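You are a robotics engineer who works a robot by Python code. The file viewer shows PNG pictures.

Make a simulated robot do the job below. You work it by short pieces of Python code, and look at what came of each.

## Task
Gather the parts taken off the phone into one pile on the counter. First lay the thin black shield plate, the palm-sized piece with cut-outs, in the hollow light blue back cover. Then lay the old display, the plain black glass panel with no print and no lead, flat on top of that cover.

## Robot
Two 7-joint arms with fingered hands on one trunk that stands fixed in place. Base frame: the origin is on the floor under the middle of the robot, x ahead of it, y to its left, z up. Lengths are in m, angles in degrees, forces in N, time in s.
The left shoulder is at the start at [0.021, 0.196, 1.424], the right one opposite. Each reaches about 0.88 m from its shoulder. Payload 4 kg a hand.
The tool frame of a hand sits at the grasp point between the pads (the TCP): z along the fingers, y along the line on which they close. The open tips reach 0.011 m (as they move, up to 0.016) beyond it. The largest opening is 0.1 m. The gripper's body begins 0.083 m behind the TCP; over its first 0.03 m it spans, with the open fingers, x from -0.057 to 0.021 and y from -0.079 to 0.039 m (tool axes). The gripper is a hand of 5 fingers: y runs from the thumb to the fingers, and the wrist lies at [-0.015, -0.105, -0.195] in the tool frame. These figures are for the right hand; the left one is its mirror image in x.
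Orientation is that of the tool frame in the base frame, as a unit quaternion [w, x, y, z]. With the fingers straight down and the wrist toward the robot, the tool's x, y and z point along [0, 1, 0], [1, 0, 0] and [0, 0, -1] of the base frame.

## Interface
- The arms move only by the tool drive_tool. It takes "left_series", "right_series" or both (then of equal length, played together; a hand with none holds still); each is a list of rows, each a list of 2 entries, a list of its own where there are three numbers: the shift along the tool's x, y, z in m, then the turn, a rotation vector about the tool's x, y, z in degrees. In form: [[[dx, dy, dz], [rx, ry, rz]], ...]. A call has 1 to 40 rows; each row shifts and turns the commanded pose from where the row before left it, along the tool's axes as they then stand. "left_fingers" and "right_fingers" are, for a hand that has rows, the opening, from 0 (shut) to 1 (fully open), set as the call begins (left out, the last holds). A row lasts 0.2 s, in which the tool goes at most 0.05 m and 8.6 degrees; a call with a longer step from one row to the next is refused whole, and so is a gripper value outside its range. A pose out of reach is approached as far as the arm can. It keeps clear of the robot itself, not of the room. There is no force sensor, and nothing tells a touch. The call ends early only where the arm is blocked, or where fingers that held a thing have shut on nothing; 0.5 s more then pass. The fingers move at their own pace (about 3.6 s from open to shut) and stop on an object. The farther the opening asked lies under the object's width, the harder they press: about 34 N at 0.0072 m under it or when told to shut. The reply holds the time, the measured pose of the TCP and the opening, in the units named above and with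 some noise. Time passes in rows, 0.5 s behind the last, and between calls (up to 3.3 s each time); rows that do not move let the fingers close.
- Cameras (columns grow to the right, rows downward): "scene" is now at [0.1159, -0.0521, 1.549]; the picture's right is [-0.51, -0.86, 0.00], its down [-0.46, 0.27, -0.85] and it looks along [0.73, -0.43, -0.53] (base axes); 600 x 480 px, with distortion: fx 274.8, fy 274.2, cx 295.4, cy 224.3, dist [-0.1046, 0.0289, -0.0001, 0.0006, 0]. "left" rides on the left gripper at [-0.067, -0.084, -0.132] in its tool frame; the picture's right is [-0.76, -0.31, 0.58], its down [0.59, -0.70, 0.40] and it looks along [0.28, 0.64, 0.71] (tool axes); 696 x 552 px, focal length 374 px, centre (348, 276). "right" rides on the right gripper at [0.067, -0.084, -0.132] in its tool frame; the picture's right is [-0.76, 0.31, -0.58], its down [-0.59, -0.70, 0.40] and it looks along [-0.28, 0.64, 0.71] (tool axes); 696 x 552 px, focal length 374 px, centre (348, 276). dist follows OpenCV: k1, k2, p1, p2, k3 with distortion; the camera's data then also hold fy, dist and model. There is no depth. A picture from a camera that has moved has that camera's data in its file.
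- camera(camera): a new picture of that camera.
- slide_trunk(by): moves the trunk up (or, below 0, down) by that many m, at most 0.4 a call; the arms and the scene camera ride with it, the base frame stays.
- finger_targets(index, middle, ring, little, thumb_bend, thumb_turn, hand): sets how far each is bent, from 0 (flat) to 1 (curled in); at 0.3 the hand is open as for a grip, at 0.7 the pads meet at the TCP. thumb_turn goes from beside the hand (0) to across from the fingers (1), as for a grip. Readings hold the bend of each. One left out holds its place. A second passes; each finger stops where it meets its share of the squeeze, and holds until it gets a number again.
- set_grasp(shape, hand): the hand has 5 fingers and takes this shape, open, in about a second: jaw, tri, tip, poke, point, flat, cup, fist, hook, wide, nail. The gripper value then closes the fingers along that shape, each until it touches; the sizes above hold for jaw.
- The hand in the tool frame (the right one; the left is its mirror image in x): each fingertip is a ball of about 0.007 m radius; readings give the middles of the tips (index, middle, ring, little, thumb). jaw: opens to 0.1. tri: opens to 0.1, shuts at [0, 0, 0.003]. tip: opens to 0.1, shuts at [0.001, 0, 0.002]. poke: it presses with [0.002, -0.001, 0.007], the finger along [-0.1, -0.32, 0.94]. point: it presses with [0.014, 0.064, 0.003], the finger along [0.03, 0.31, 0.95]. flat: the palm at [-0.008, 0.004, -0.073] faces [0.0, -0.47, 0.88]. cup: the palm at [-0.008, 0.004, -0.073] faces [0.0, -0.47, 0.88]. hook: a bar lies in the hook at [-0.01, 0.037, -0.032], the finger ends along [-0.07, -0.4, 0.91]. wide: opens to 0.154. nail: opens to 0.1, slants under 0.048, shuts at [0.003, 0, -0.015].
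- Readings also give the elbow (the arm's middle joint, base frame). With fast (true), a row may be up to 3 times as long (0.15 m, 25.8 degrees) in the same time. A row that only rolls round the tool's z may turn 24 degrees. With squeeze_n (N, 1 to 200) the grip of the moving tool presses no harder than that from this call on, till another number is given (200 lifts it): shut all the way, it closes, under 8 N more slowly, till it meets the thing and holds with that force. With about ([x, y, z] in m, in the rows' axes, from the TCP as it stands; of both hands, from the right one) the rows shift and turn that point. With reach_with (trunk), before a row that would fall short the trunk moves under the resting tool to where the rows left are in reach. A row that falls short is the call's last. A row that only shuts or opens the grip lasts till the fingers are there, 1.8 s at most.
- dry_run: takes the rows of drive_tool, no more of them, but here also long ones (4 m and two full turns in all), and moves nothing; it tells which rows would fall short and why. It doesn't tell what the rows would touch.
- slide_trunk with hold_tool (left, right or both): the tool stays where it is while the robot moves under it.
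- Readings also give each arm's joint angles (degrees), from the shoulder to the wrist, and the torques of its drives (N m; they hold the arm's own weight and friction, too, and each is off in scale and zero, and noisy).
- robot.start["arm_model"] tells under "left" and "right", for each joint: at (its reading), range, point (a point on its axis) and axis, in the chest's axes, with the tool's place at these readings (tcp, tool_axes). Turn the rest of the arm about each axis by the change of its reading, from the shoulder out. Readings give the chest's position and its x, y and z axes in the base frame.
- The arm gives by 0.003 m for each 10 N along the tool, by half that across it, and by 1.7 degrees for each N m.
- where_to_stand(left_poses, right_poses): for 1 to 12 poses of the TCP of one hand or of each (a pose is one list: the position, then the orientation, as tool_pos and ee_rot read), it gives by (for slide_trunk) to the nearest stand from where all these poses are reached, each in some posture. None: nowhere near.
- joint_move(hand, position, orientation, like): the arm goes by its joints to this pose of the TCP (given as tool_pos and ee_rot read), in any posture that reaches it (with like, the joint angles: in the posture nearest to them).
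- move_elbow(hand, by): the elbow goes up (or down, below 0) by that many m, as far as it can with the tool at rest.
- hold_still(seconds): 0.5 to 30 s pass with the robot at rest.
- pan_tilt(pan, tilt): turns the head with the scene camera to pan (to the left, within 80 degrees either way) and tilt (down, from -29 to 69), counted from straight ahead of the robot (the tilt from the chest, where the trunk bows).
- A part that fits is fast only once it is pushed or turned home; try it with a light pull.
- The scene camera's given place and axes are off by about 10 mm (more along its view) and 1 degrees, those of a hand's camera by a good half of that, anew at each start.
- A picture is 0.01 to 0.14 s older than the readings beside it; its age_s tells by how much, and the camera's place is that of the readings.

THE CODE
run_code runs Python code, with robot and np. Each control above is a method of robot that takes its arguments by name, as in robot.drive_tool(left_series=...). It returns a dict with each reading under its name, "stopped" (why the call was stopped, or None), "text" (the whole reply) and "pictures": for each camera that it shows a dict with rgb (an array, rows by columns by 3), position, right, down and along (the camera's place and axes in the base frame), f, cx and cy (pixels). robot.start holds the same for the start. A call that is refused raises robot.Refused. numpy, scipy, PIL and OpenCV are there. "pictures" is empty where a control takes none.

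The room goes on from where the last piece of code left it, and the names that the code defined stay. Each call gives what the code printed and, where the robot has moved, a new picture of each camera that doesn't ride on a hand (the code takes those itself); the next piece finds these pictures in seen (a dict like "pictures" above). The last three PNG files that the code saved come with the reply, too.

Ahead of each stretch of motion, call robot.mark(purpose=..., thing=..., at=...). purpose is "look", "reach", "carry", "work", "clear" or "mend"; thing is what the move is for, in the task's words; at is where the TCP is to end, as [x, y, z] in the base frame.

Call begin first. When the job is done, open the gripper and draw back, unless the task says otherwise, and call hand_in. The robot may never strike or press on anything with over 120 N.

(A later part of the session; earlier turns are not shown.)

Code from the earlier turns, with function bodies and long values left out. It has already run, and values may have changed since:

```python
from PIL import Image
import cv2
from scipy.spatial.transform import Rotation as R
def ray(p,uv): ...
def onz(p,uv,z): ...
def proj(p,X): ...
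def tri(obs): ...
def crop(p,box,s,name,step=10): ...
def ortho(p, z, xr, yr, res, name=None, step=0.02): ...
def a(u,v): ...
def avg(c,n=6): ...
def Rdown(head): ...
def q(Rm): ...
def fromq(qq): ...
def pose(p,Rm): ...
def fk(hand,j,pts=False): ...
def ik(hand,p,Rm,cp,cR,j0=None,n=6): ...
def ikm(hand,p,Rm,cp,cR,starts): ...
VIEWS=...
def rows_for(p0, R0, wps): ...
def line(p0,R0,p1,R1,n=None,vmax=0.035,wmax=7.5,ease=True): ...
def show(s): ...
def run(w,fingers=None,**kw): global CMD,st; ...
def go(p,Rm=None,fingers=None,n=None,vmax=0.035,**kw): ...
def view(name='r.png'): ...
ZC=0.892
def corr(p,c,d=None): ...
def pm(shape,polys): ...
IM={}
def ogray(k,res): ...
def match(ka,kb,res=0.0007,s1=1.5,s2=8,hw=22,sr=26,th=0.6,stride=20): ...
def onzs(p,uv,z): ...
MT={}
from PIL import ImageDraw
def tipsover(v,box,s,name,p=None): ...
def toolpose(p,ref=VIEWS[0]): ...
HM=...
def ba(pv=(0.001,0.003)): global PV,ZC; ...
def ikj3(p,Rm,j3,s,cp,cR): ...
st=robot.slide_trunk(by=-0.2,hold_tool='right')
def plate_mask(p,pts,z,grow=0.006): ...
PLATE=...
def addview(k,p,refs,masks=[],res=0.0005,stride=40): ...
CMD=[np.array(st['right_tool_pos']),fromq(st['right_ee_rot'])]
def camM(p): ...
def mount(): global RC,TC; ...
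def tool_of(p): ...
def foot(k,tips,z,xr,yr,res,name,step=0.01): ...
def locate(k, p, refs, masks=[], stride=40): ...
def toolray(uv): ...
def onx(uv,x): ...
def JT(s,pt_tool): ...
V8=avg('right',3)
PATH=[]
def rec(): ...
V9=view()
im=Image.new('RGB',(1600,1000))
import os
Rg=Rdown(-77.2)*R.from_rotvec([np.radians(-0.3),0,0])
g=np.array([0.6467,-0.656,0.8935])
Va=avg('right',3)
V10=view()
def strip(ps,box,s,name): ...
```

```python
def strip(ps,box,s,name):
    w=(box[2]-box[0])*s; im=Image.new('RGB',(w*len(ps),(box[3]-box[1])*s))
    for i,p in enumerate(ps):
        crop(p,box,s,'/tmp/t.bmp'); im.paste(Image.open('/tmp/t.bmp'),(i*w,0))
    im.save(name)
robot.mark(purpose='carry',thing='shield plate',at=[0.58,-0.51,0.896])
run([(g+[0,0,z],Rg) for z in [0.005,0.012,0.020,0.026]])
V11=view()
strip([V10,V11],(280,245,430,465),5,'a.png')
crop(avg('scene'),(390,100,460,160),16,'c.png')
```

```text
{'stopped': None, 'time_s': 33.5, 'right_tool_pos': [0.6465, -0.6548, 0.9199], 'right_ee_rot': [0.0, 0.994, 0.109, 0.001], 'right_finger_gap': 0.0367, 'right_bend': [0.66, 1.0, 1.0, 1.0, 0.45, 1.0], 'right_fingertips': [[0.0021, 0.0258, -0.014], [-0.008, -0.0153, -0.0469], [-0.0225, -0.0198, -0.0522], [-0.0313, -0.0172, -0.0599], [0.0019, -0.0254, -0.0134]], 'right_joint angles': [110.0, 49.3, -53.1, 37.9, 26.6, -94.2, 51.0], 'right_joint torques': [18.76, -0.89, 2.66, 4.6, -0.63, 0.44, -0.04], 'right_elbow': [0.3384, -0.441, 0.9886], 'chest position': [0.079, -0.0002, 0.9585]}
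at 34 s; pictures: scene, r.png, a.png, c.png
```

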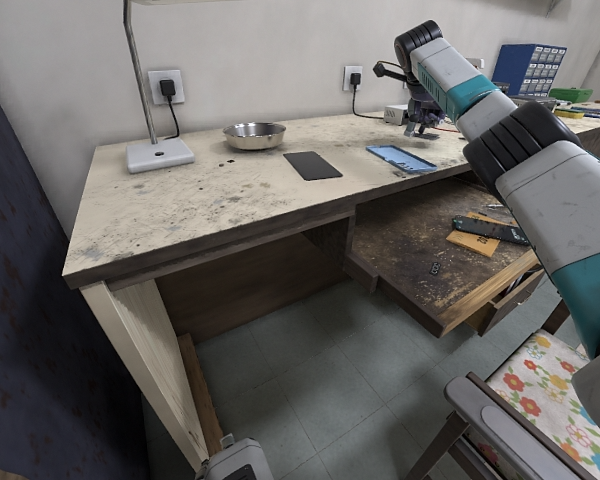

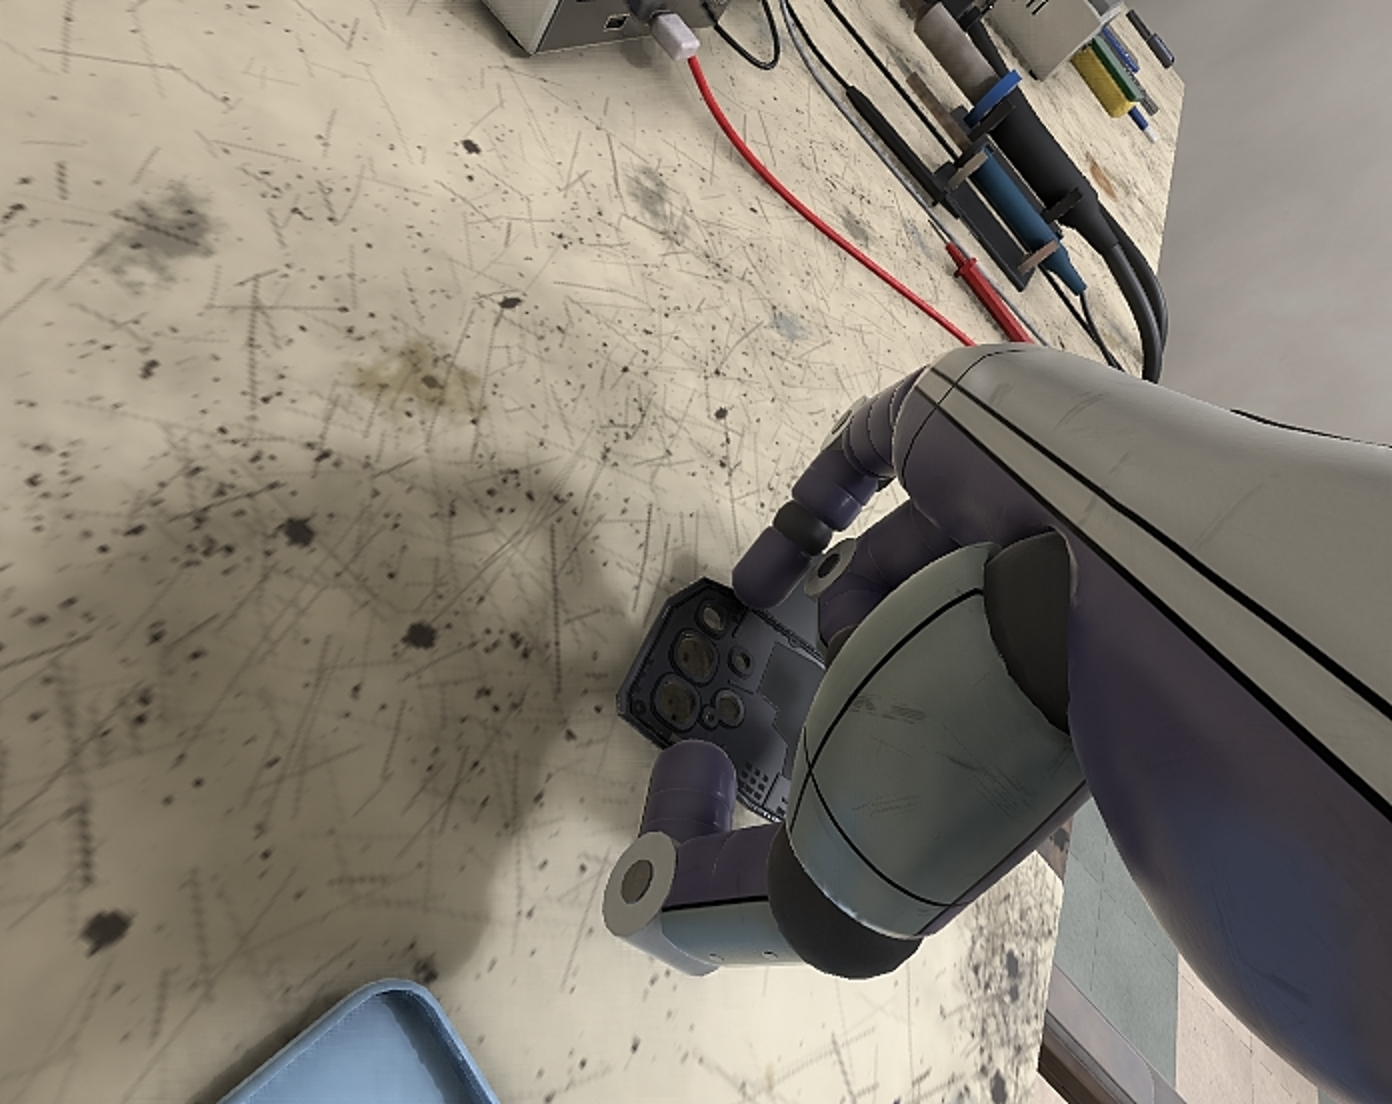

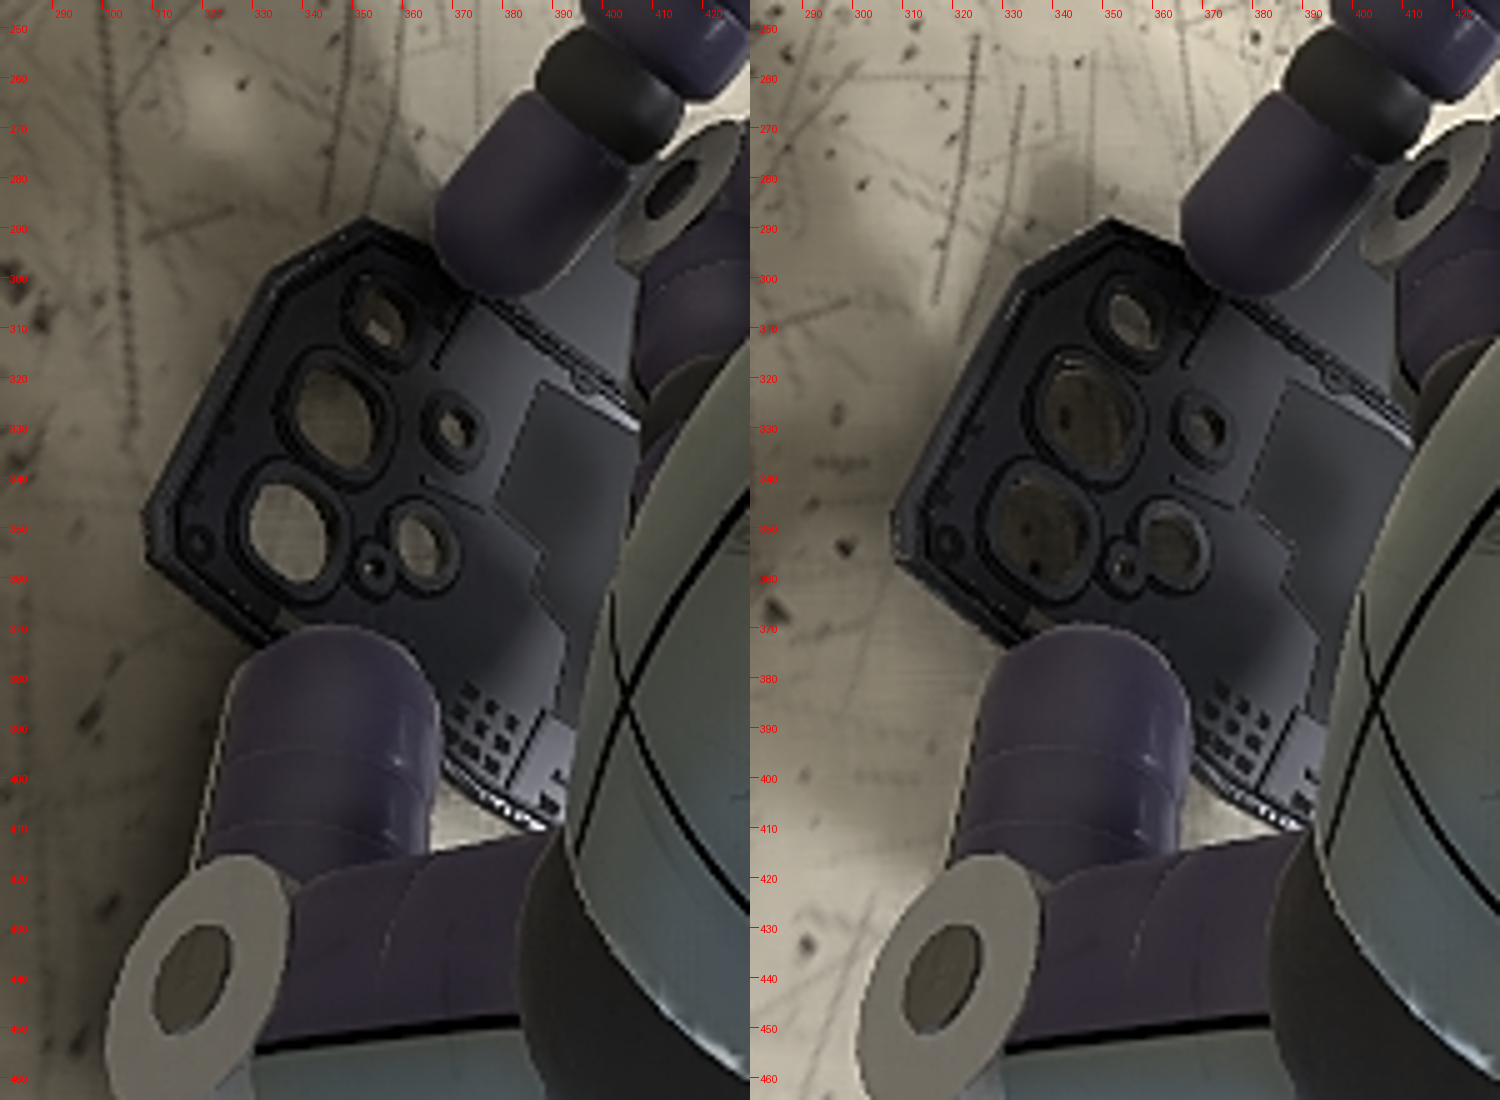

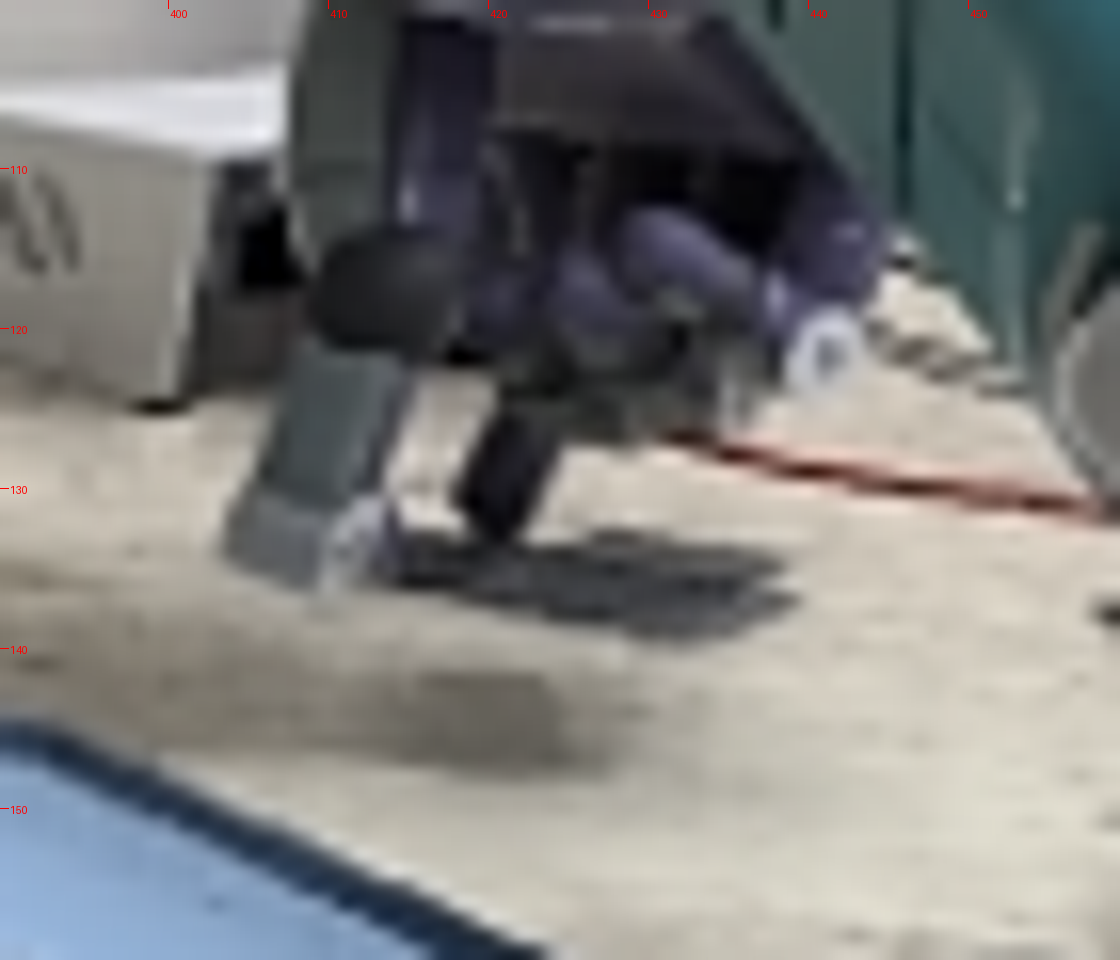

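```python
def oimg(p,z,xr,yr,res):
    xs=np.arange(xr[1],xr[0],-res); ys=np.arange(yr[1],yr[0],-res); Y,X=np.meshgrid(ys,xs)
    uv=proj(p,np.stack([X.ravel(),Y.ravel(),np.full(X.size,z)],1)).reshape(X.shape+(2,)).astype(np.float32)
    return cv2.remap(p['rgb'],uv[...,0],uv[...,1],cv2.INTER_CUBIC)
from scipy.ndimage import map_coordinates,gaussian_filter
def gray(p): return np.log(cv2.cvtColor(p['rgb'],cv2.COLOR_RGB2GRAY).astype(float)+15)
# plate features: R6 (old place) and V11 (in hand)
f6=np.array([(280+342/5,230+306/5),(280+245/5,230+360/5),(280+175/5,230+645/5),(280+353/5,230+663/5),(280+563/5,230+465/5),(280+522/5,230+467/5),(280+462/5,230+838/5),(280+478/5,230+597/5)])-.5
f11=np.array([(280+362/5,245+218/5),(280+268/5,245+270/5),(280+197/5,245+543/5),(280+374/5,245+568/5),(280+582/5,245+379/5),(280+542/5,245+381/5),(280+484/5,245+738/5),(280+497/5,245+506/5)])-.5
A_=onzs(PV['R6'],f6,ZC+0.0012)[:,:2]; B_=onzs(PV['R10'],f11,ZC+0.0012)[:,:2]
def rigid(A,B):
    a,b=A.mean(0),B.mean(0); H=(A-a).T@(B-b); th=np.arctan2(H[0,1]-H[1,0],H[0,0]+H[1,1]); M=np.array([[np.cos(th),-np.sin(th)],[np.sin(th),np.cos(th)]]); return M,b-M@a,np.degrees(th)
M,t,th=rigid(A_,B_); print(th,(A_@M.T+t-B_).std())
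tp,Rt=tool_of(PV['R10']); PT=Rt.inv().apply(np.c_[PLATE@M.T+t,np.full(len(PLATE),ZC+0.001)]-tp); print(PT)
for a_ in np.arange(-3,3.1,1): 
    xx=PT[:,0]*np.cos(np.radians(a_))+PT[:,1]*np.sin(np.radians(a_)); print(a_,round(np.ptp(xx),4),round((xx.max()+xx.min())/2,4))
def oframe(p,z,c,head,ur,vr,res,name=None,polys=[],step=0.01):
    # up = along heading (u), left = v
    h=np.radians(head); eu=np.array([np.cos(h),np.sin(h)]); ev=np.array([-np.sin(h),np.cos(h)])
    us=np.arange(ur[1],ur[0],-res); vs=np.arange(vr[1],vr[0],-res); V,U=np.meshgrid(vs,us)
    XY=np.array(c)+U.ravel()[:,None]*eu+V.ravel()[:,None]*ev
    uv=proj(p,np.c_[XY,np.full(len(XY),z)]).reshape(U.shape+(2,)).astype(np.float32)
    im=Image.fromarray(cv2.remap(p['rgb'],uv[...,0],uv[...,1],cv2.INTER_CUBIC)); d=ImageDraw.Draw(im)
    for u in np.arange(np.ceil(ur[0]/step)*step,ur[1],step):
        r_=(ur[1]-u)/res; d.text((2,r_-5),'%d'%round(u*1000),fill=(255,0,0))
        for v in np.arange(np.ceil(vr[0]/step)*step,vr[1],step):
            c_=(vr[1]-v)/res; d.line([(c_-2,r_),(c_+2,r_)],fill=(255,0,0)); d.line([(c_,r_-2),(c_,r_+2)],fill=(255,0,0))
    for v in np.arange(np.ceil(vr[0]/step)*step,vr[1],step): d.text(((vr[1]-v)/res-6,2),'%d'%round(v*1000),fill=(255,0,0))
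    for po in polys:
        po=np.array(po)[:,:2]-c; pts=[((vr[1]-x@ev)/res,(ur[1]-x@eu)/res) for x in po]; d.line(pts+pts[:1],fill=(0,255,0))
    if name: im.save(name)
    return im
def hcat(ims,name):
    o=Image.new('RGB',(sum(i.width for i in ims),max(i.height for i in ims))); x=0
    for i in ims: o.paste(i,(x,0)); x+=i.width
    o.save(name)
CC=np.array([0.586,-0.5277]); CH=-13.7
hcat([oframe(PV[k],ZC+0.007,CC,CH,(-0.095,0.095),(-0.048,0.048),0.0002) for k in ['R0','R1','R3']]+[oframe(corr(avg('scene'),'scene'),ZC+0.007,CC,CH,(-0.095,0.095),(-0.048,0.048),0.0002)],'a.png')
```

```text
-1.1905054747909634 0.0001770259255612567
[[ 0.0161 -0.0196 -0.0056]
 [ 0.0188 -0.0159 -0.0055]
 [ 0.0176  0.0106 -0.0054]
 [ 0.012   0.0216 -0.0054]
 [ 0.0021  0.0248 -0.0054]
 [-0.0057  0.0255 -0.0054]
 [-0.0057  0.0538 -0.0053]
 [-0.037   0.0544 -0.0054]
 [-0.0395  0.0247 -0.0055]
 [-0.0494  0.0241 -0.0055]
 [-0.0514  0.0205 -0.0056]
 [-0.0511 -0.0134 -0.0057]
 [-0.0495 -0.0182 -0.0057]
 [-0.0445 -0.0202 -0.0057]
 [-0.0165 -0.0211 -0.0056]
 [ 0.0011 -0.0212 -0.0056]]
-3.0 0.072 -0.0164
-2.0 0.0714 -0.0164
-1.0 0.0708 -0.0163
0.0 0.0702 -0.0163
1.0 0.0698 -0.0164
2.0 0.0698 -0.0166
3.0 0.0698 -0.0168
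at 34 s; pictures: a.png
```

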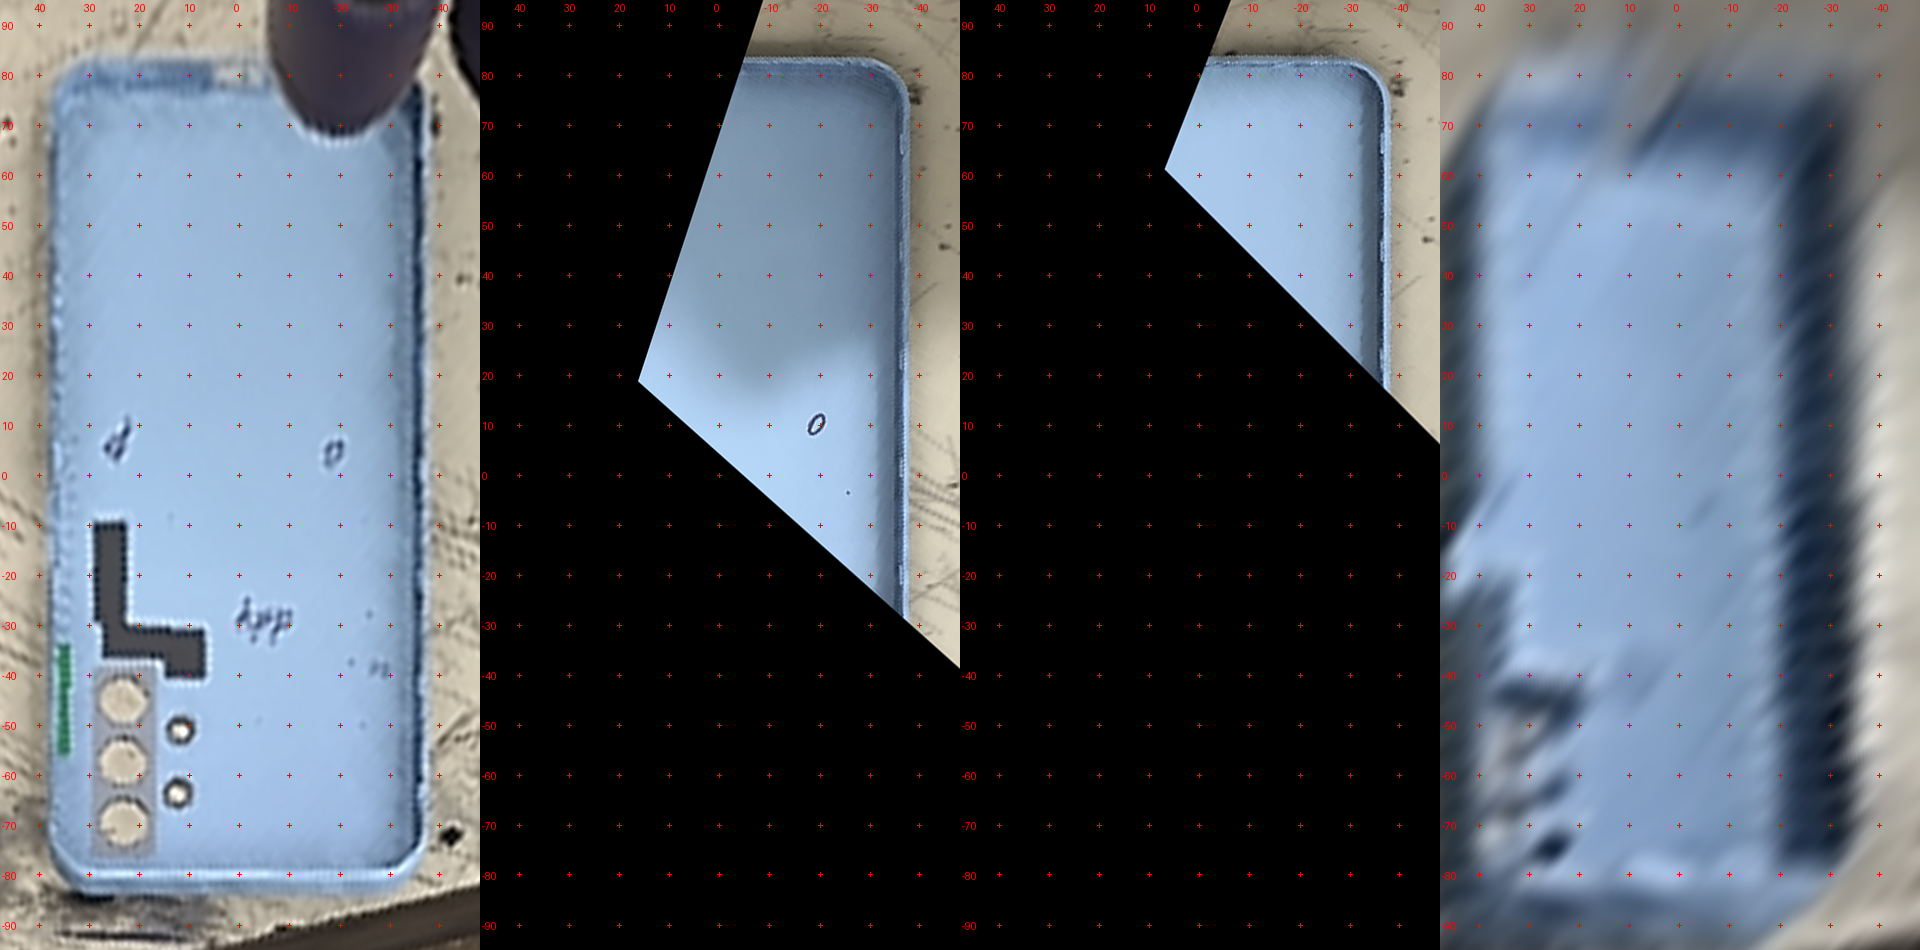

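```python
def path(pts,R0_,R1_,n):
    # smooth Bezier through control points, eased
    from math import comb
    pts=np.array(pts,float); k=len(pts)-1; rv=(R0_.inv()*R1_).as_rotvec(); out=[]
    for i in range(1,n+1):
        t=i/n; s=0.4*t+0.6*(3*t*t-2*t**3)
        out.append((sum(comb(k,j)*s**j*(1-s)**(k-j)*pts[j] for j in range(k+1)),R0_*R.from_rotvec(s*rv)))
    return out
tg=np.array([0.5848,-0.5108,0.908])
run(path([CMD[0],CMD[0]+[-0.015,0.03,0.003],tg+[0.004,-0.01,0.02],tg],CMD[1],Rdown(-12.0)*R.from_rotvec([np.radians(-0.3),0,0]),13))
V12=view()
def held_mask(p,pts,grow=8):
    tp,Rt=tool_of(corr(p,'right')); uv=proj(corr(p,'right'),tp+Rt.apply(pts)); c=uv.mean(0); d=uv-c
    return [tuple(u) for u in (c+d*(1+grow/np.linalg.norm(d,axis=1))[:,None]).round().astype(int)]
locate('R12',V12,['R0','R3'],[held_mask(V12,PT)],stride=30)
tp,Rt=tool_of(PV['R12']); print(tp,Rt.apply([0,1,0]),Rt.apply([0,0,1]))
hcat([oframe(PV['R12'],ZC+z,CC,CH,(-0.06,0.095),(-0.048,0.048),0.00015,polys=[tp+Rt.apply(PT)]) for z in [0.008]]+[oframe(PV['R0'],ZC+0.008,CC,CH,(-0.06,0.095),(-0.048,0.048),0.00015,polys=[tp+Rt.apply(PT)])],'a.png')
crop(avg('scene'),(355,120,455,185),12,'c.png')
```

```text
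{'stopped': None, 'time_s': 36.6, 'right_tool_pos': [0.582, -0.5106, 0.908], 'right_ee_rot': [0.001, 0.777, 0.629, 0.004], 'right_finger_gap': 0.0364, 'right_bend': [0.66, 1.0, 1.0, 1.0, 0.45, 1.0], 'right_fingertips': [[0.0021, 0.0258, -0.014], [-0.008, -0.0153, -0.0469], [-0.0225, -0.0198, -0.0522], [-0.0313, -0.0172, -0.0599], [0.0019, -0.0254, -0.0134]], 'right_joint angles': [88.0, 76.7, -42.3, 90.3, 72.2, -85.4, 19.5], 'right_joint torques': [12.07, 4.93, 7.1, 1.72, -0.16, 0.74, -0.09], 'right_elbow': [0.1986, -0.5251, 0.9445], 'chest position': [0.081, 0.0003, 0.9581]}
R12 173 px 0.1 d [ 0.0003  0.0003  0.0009  0.0004 -0.0007  0.0012]
[ 0.5825 -0.5104  0.9078] [ 0.9784 -0.2067  0.0077] [ 0.0085  0.003  -1.    ]
at 37 s; pictures: scene, r.png, a.png, c.png
```

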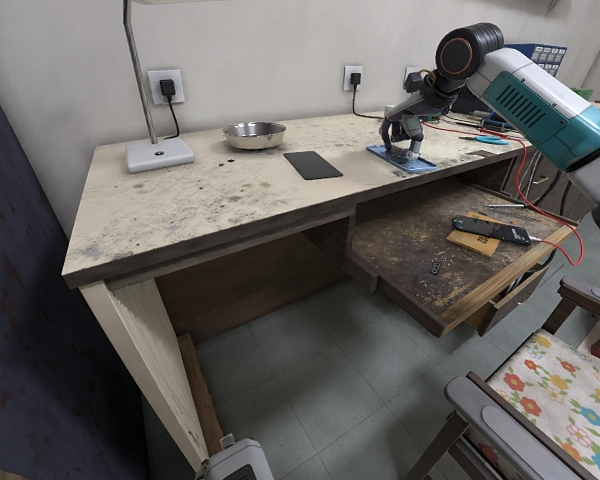

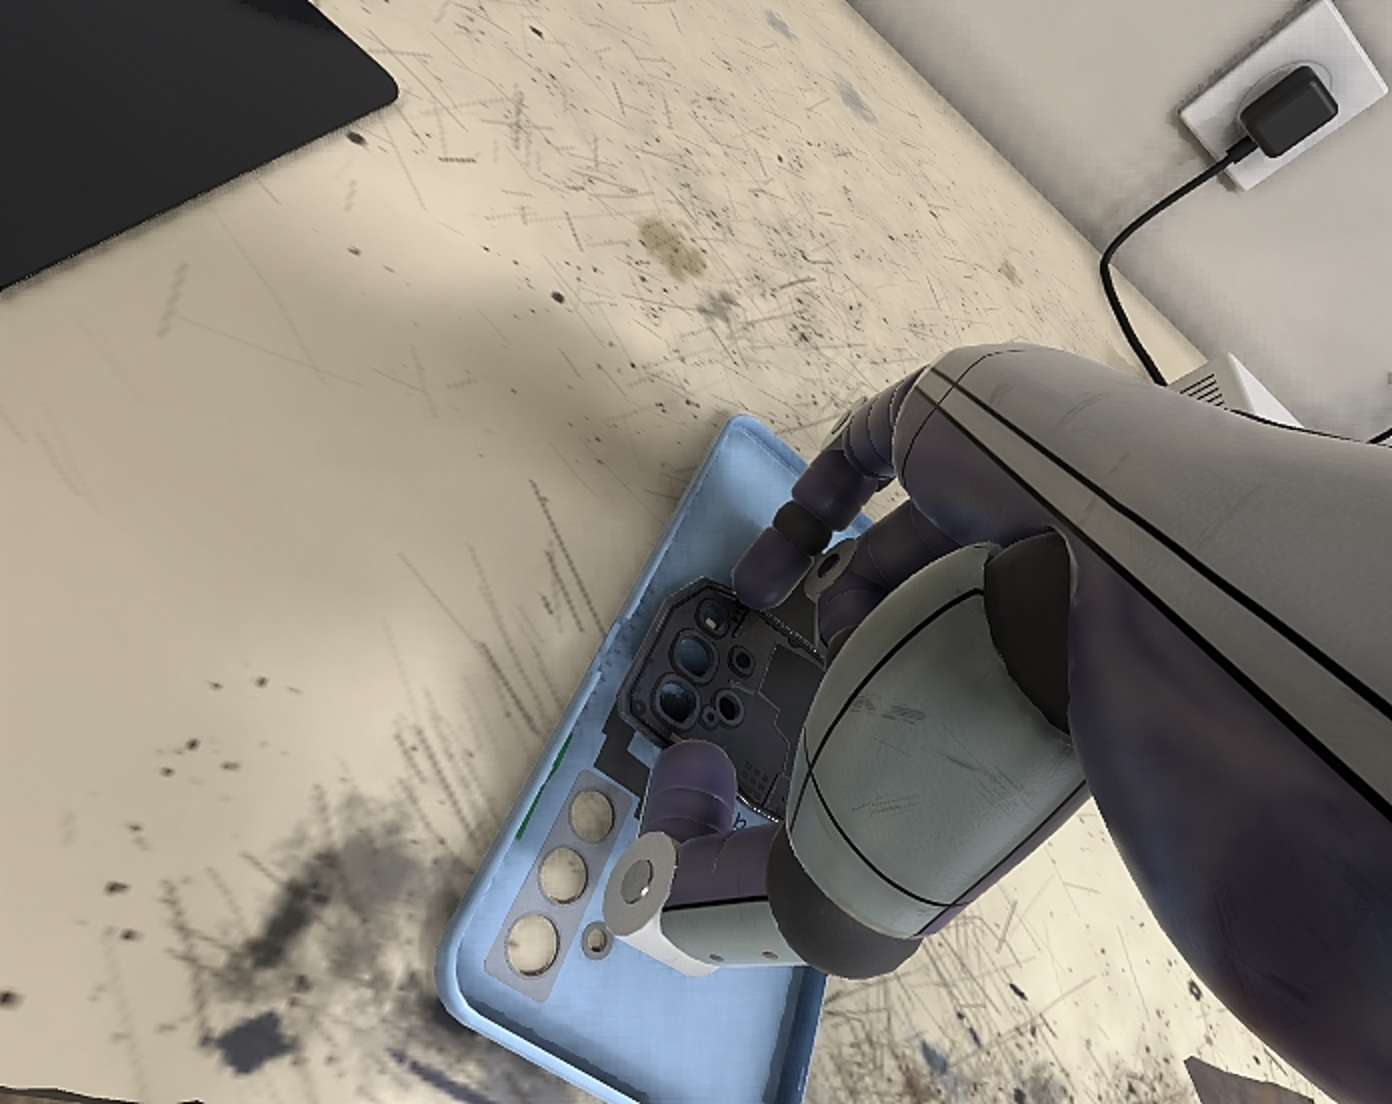

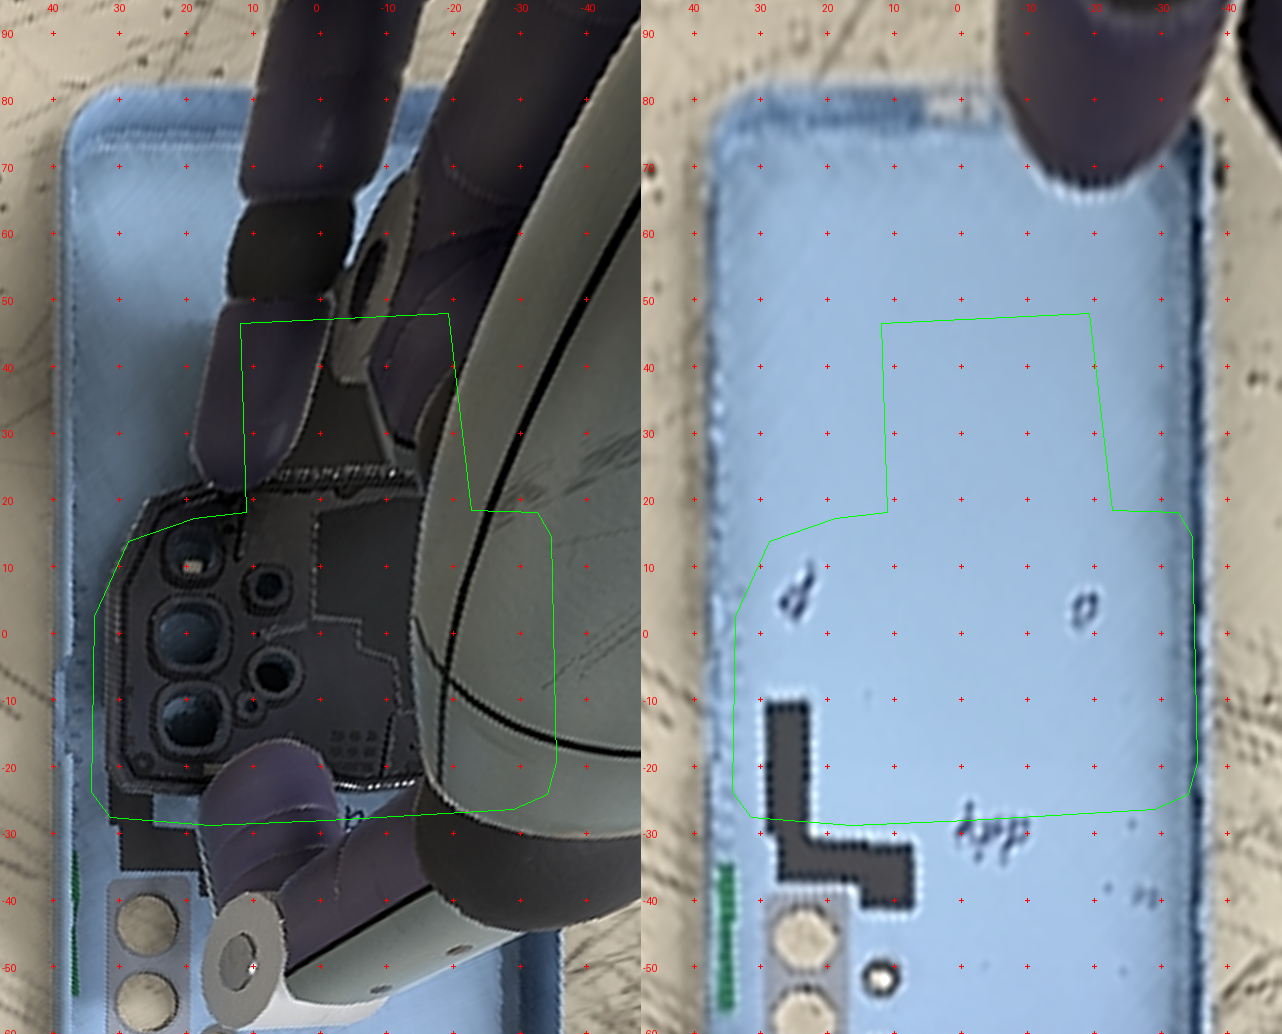

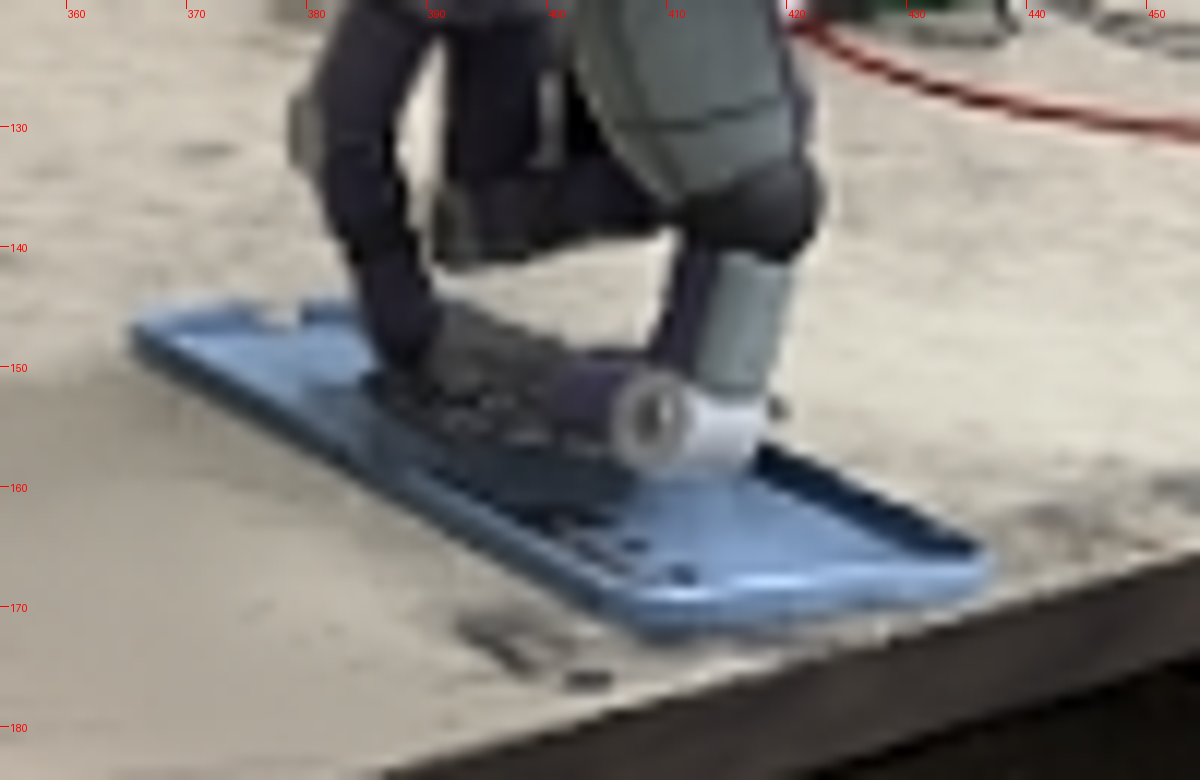

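```python
IM['R12']['m']=pm(V12['rgb'].shape,[HM,held_mask(V12,PT),[(215,490),(365,200),(440,255),(420,552),(290,552)]])
KEEP={k:IM.pop(k) for k in ['R6','R7','R8','R9','R10']}; PVold=dict(PV)
MT[('R12','R0')]=(match('R12','R0',res=0.0006,sr=10,stride=30),0.0005); MT[('R12','L0')]=(match('R12','L0',s1=2,sr=10,stride=30),0.001)
MT[('R12','R1')]=(match('R12','R1',res=0.0005,sr=10,stride=20),0.0005); MT[('R12','R3')]=(match('R12','R3',res=0.0005,sr=10,stride=20),0.0005)
ba(); mount()
tp,Rt=tool_of(PV['R12']); print(tp)
hcat([oframe(PV[k],ZC+0.0075,CC,CH,(-0.09,0.0),(-0.045,0.045),0.00011,polys=[tp+Rt.apply(PT)],step=0.005) for k in ['R12','R0']],'a.png')
```

```text
R1 R0 28 0.09 | R0 L0 52 0.15 | R0 S0 88 0.45 | R0 S1 88 0.45 | R1 S0 34 0.51 | R1 S1 49 0.51 | L0 S0 81 0.23 | L0 S1 81 0.23 | S0 S1 160 0.36 | R2 R1 85 0.04 | R2 R0 14 0.11 | R3 R1 106 0.04 | R3 R2 96 0.04 | R3 R0 22 0.12 | R4 R2 68 0.03 | R4 R3 113 0.04 | R5 R2 52 0.05 | R5 R3 99 0.05 | R5 R4 118 0.06 | R12 R0 121 0.15 | 
{'scene': array([-0.0006, -0.0042, -0.0041,  0.0083, -0.0003, -0.0007]), 'left': array([-0.0002, -0.0003,  0.0009,  0.012 ,  0.0047, -0.0064]), 'right': array([ 0.0007,  0.0033,  0.0024,  0.0079, -0.0072,  0.0034])} 0.8991687227887813
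sd [0.0021 0.0016 0.0026 0.0025 0.0021 0.003  0.0034]
{'R0': array([-0.0002,  0.    , -0.0001,  0.0007,  0.0006, -0.0012]), 'R1': array([ 0.0004,  0.0001, -0.0004, -0.0007, -0.    ,  0.001 ]), 'L0': array([-0.    , -0.    ,  0.    ,  0.0022,  0.0009, -0.0012]), 'S0': array([-0.0001, -0.0002,  0.0003, -0.0001,  0.    , -0.0003]), 'S1': array([ 0.0001,  0.0001, -0.0003,  0.0006, -0.0001,  0.0002]), 'R2': array([ 0.0001, -0.0005,  0.0003,  0.0013, -0.0008,  0.0008]), 'R3': array([ 0.    ,  0.0004, -0.0002,  0.0004, -0.0003, -0.001 ]), 'R4': array([-0.0005, -0.0004, -0.0003, -0.0001,  0.    ,  0.0007]), 'R5': array([ 0.0001,  0.0005,  0.0004, -0.0003, -0.0003, -0.0006]), 'R12': array([ 0.0002,  0.0001,  0.0004,  0.    , -0.0006,  0.0009])}
[ 0.5823 -0.5102  0.908 ]
at 37 s; pictures: a.png
```

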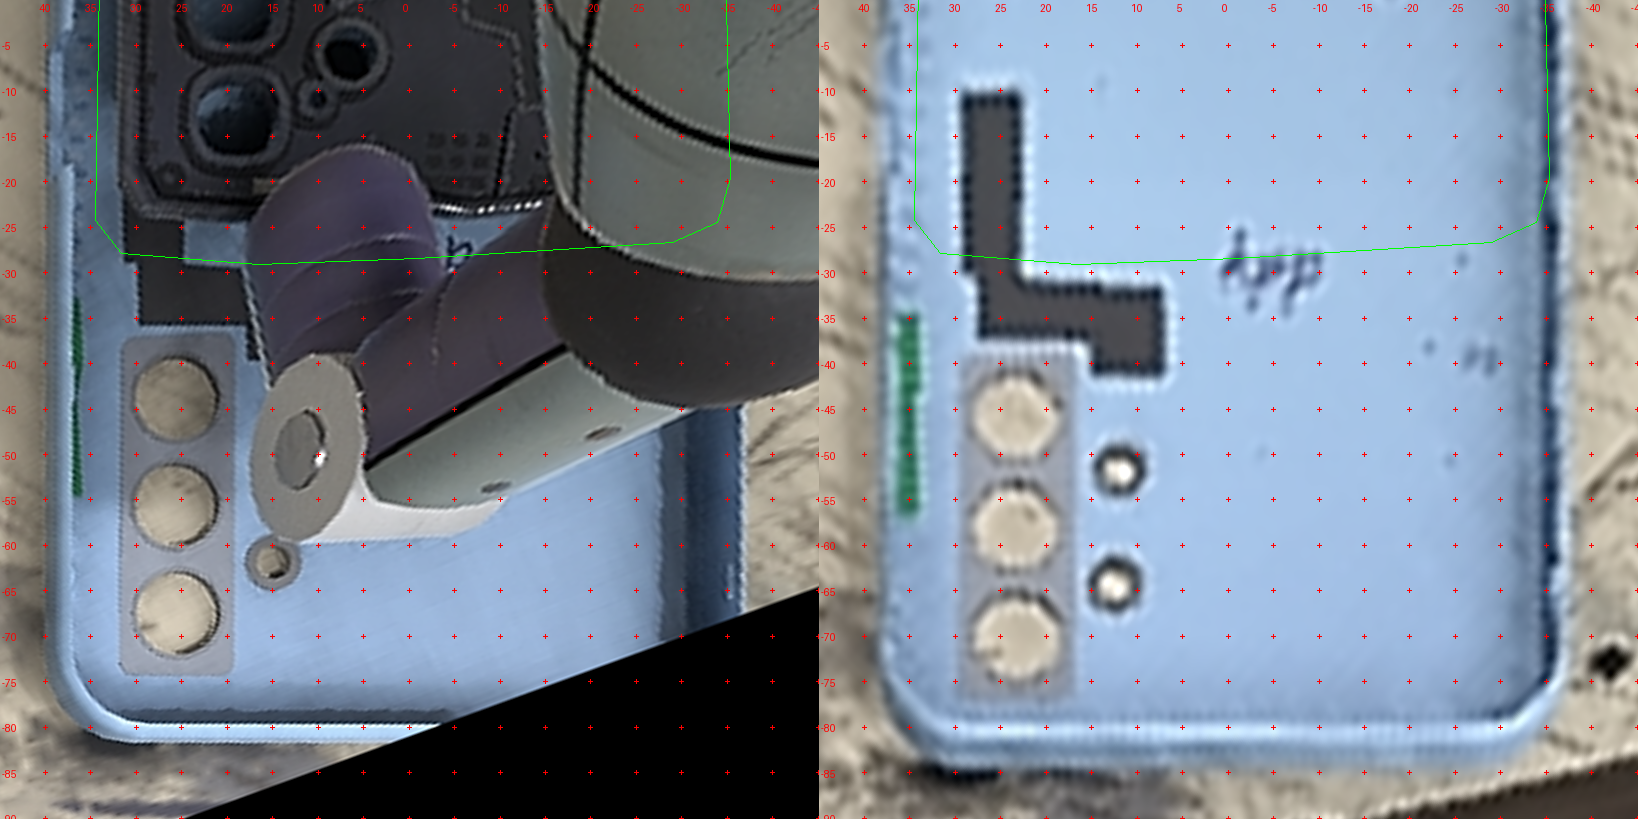

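```python
h=np.radians(CH); EU=np.array([np.cos(h),np.sin(h),0]); EV=np.array([-np.sin(h),np.cos(h),0])
b0=CMD[0]+0.0007*EV
run([(b0+[0,0,-z],CMD[1]) for z in [0.002,0.006,0.009,0.0115]])
V13=view()
COV=lambda p:[tuple(u) for u in proj(corr(p,'right'),[np.r_[CC,ZC+0.004]+a*EU+b*EV for a,b in [(-.088,-.044),(-.088,.044),(.092,.044),(.092,-.044)]]).round().astype(int)]
locate('R13',V13,['R12'],[held_mask(V13,PT),COV(V13)],stride=30)
tp,Rt=tool_of(PV['R13']); print(tp,Rt.apply([0,1,0]),Rt.apply([0,0,1]))
hcat([oframe(PV[k],ZC+0.0025,CC,CH,(-0.09,0.095),(-0.048,0.048),0.00017,polys=[tp+Rt.apply(PT)]) for k in ['R12','R13']],'a.png')
crop(avg('scene'),(355,120,455,185),12,'c.png')
```

```text
{'stopped': None, 'time_s': 37.7, 'right_tool_pos': [0.5843, -0.5118, 0.8965], 'right_ee_rot': [0.001, 0.777, 0.63, 0.003], 'right_finger_gap': 0.0366, 'right_bend': [0.66, 1.0, 1.0, 1.0, 0.45, 1.0], 'right_fingertips': [[0.0021, 0.0258, -0.014], [-0.008, -0.0153, -0.0469], [-0.0226, -0.0195, -0.053], [-0.0313, -0.0172, -0.0599], [0.0019, -0.0254, -0.0134]], 'right_joint angles': [86.3, 77.4, -42.7, 90.9, 72.4, -83.5, 20.0], 'right_joint torques': [12.3, 5.52, 7.1, 1.59, -0.2, 0.67, -0.03], 'right_elbow': [0.1999, -0.5269, 0.9431], 'chest position': [0.081, 0.0003, 0.9581]}
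R13 187 px 0.03 d [-0.0005 -0.0001 -0.0008  0.0002 -0.0005  0.0002]
[ 0.5834 -0.5102  0.8969] [ 0.9782 -0.2077  0.007 ] [ 0.0078  0.0031 -1.    ]
at 38 s; pictures: scene, r.png, a.png, c.png
```

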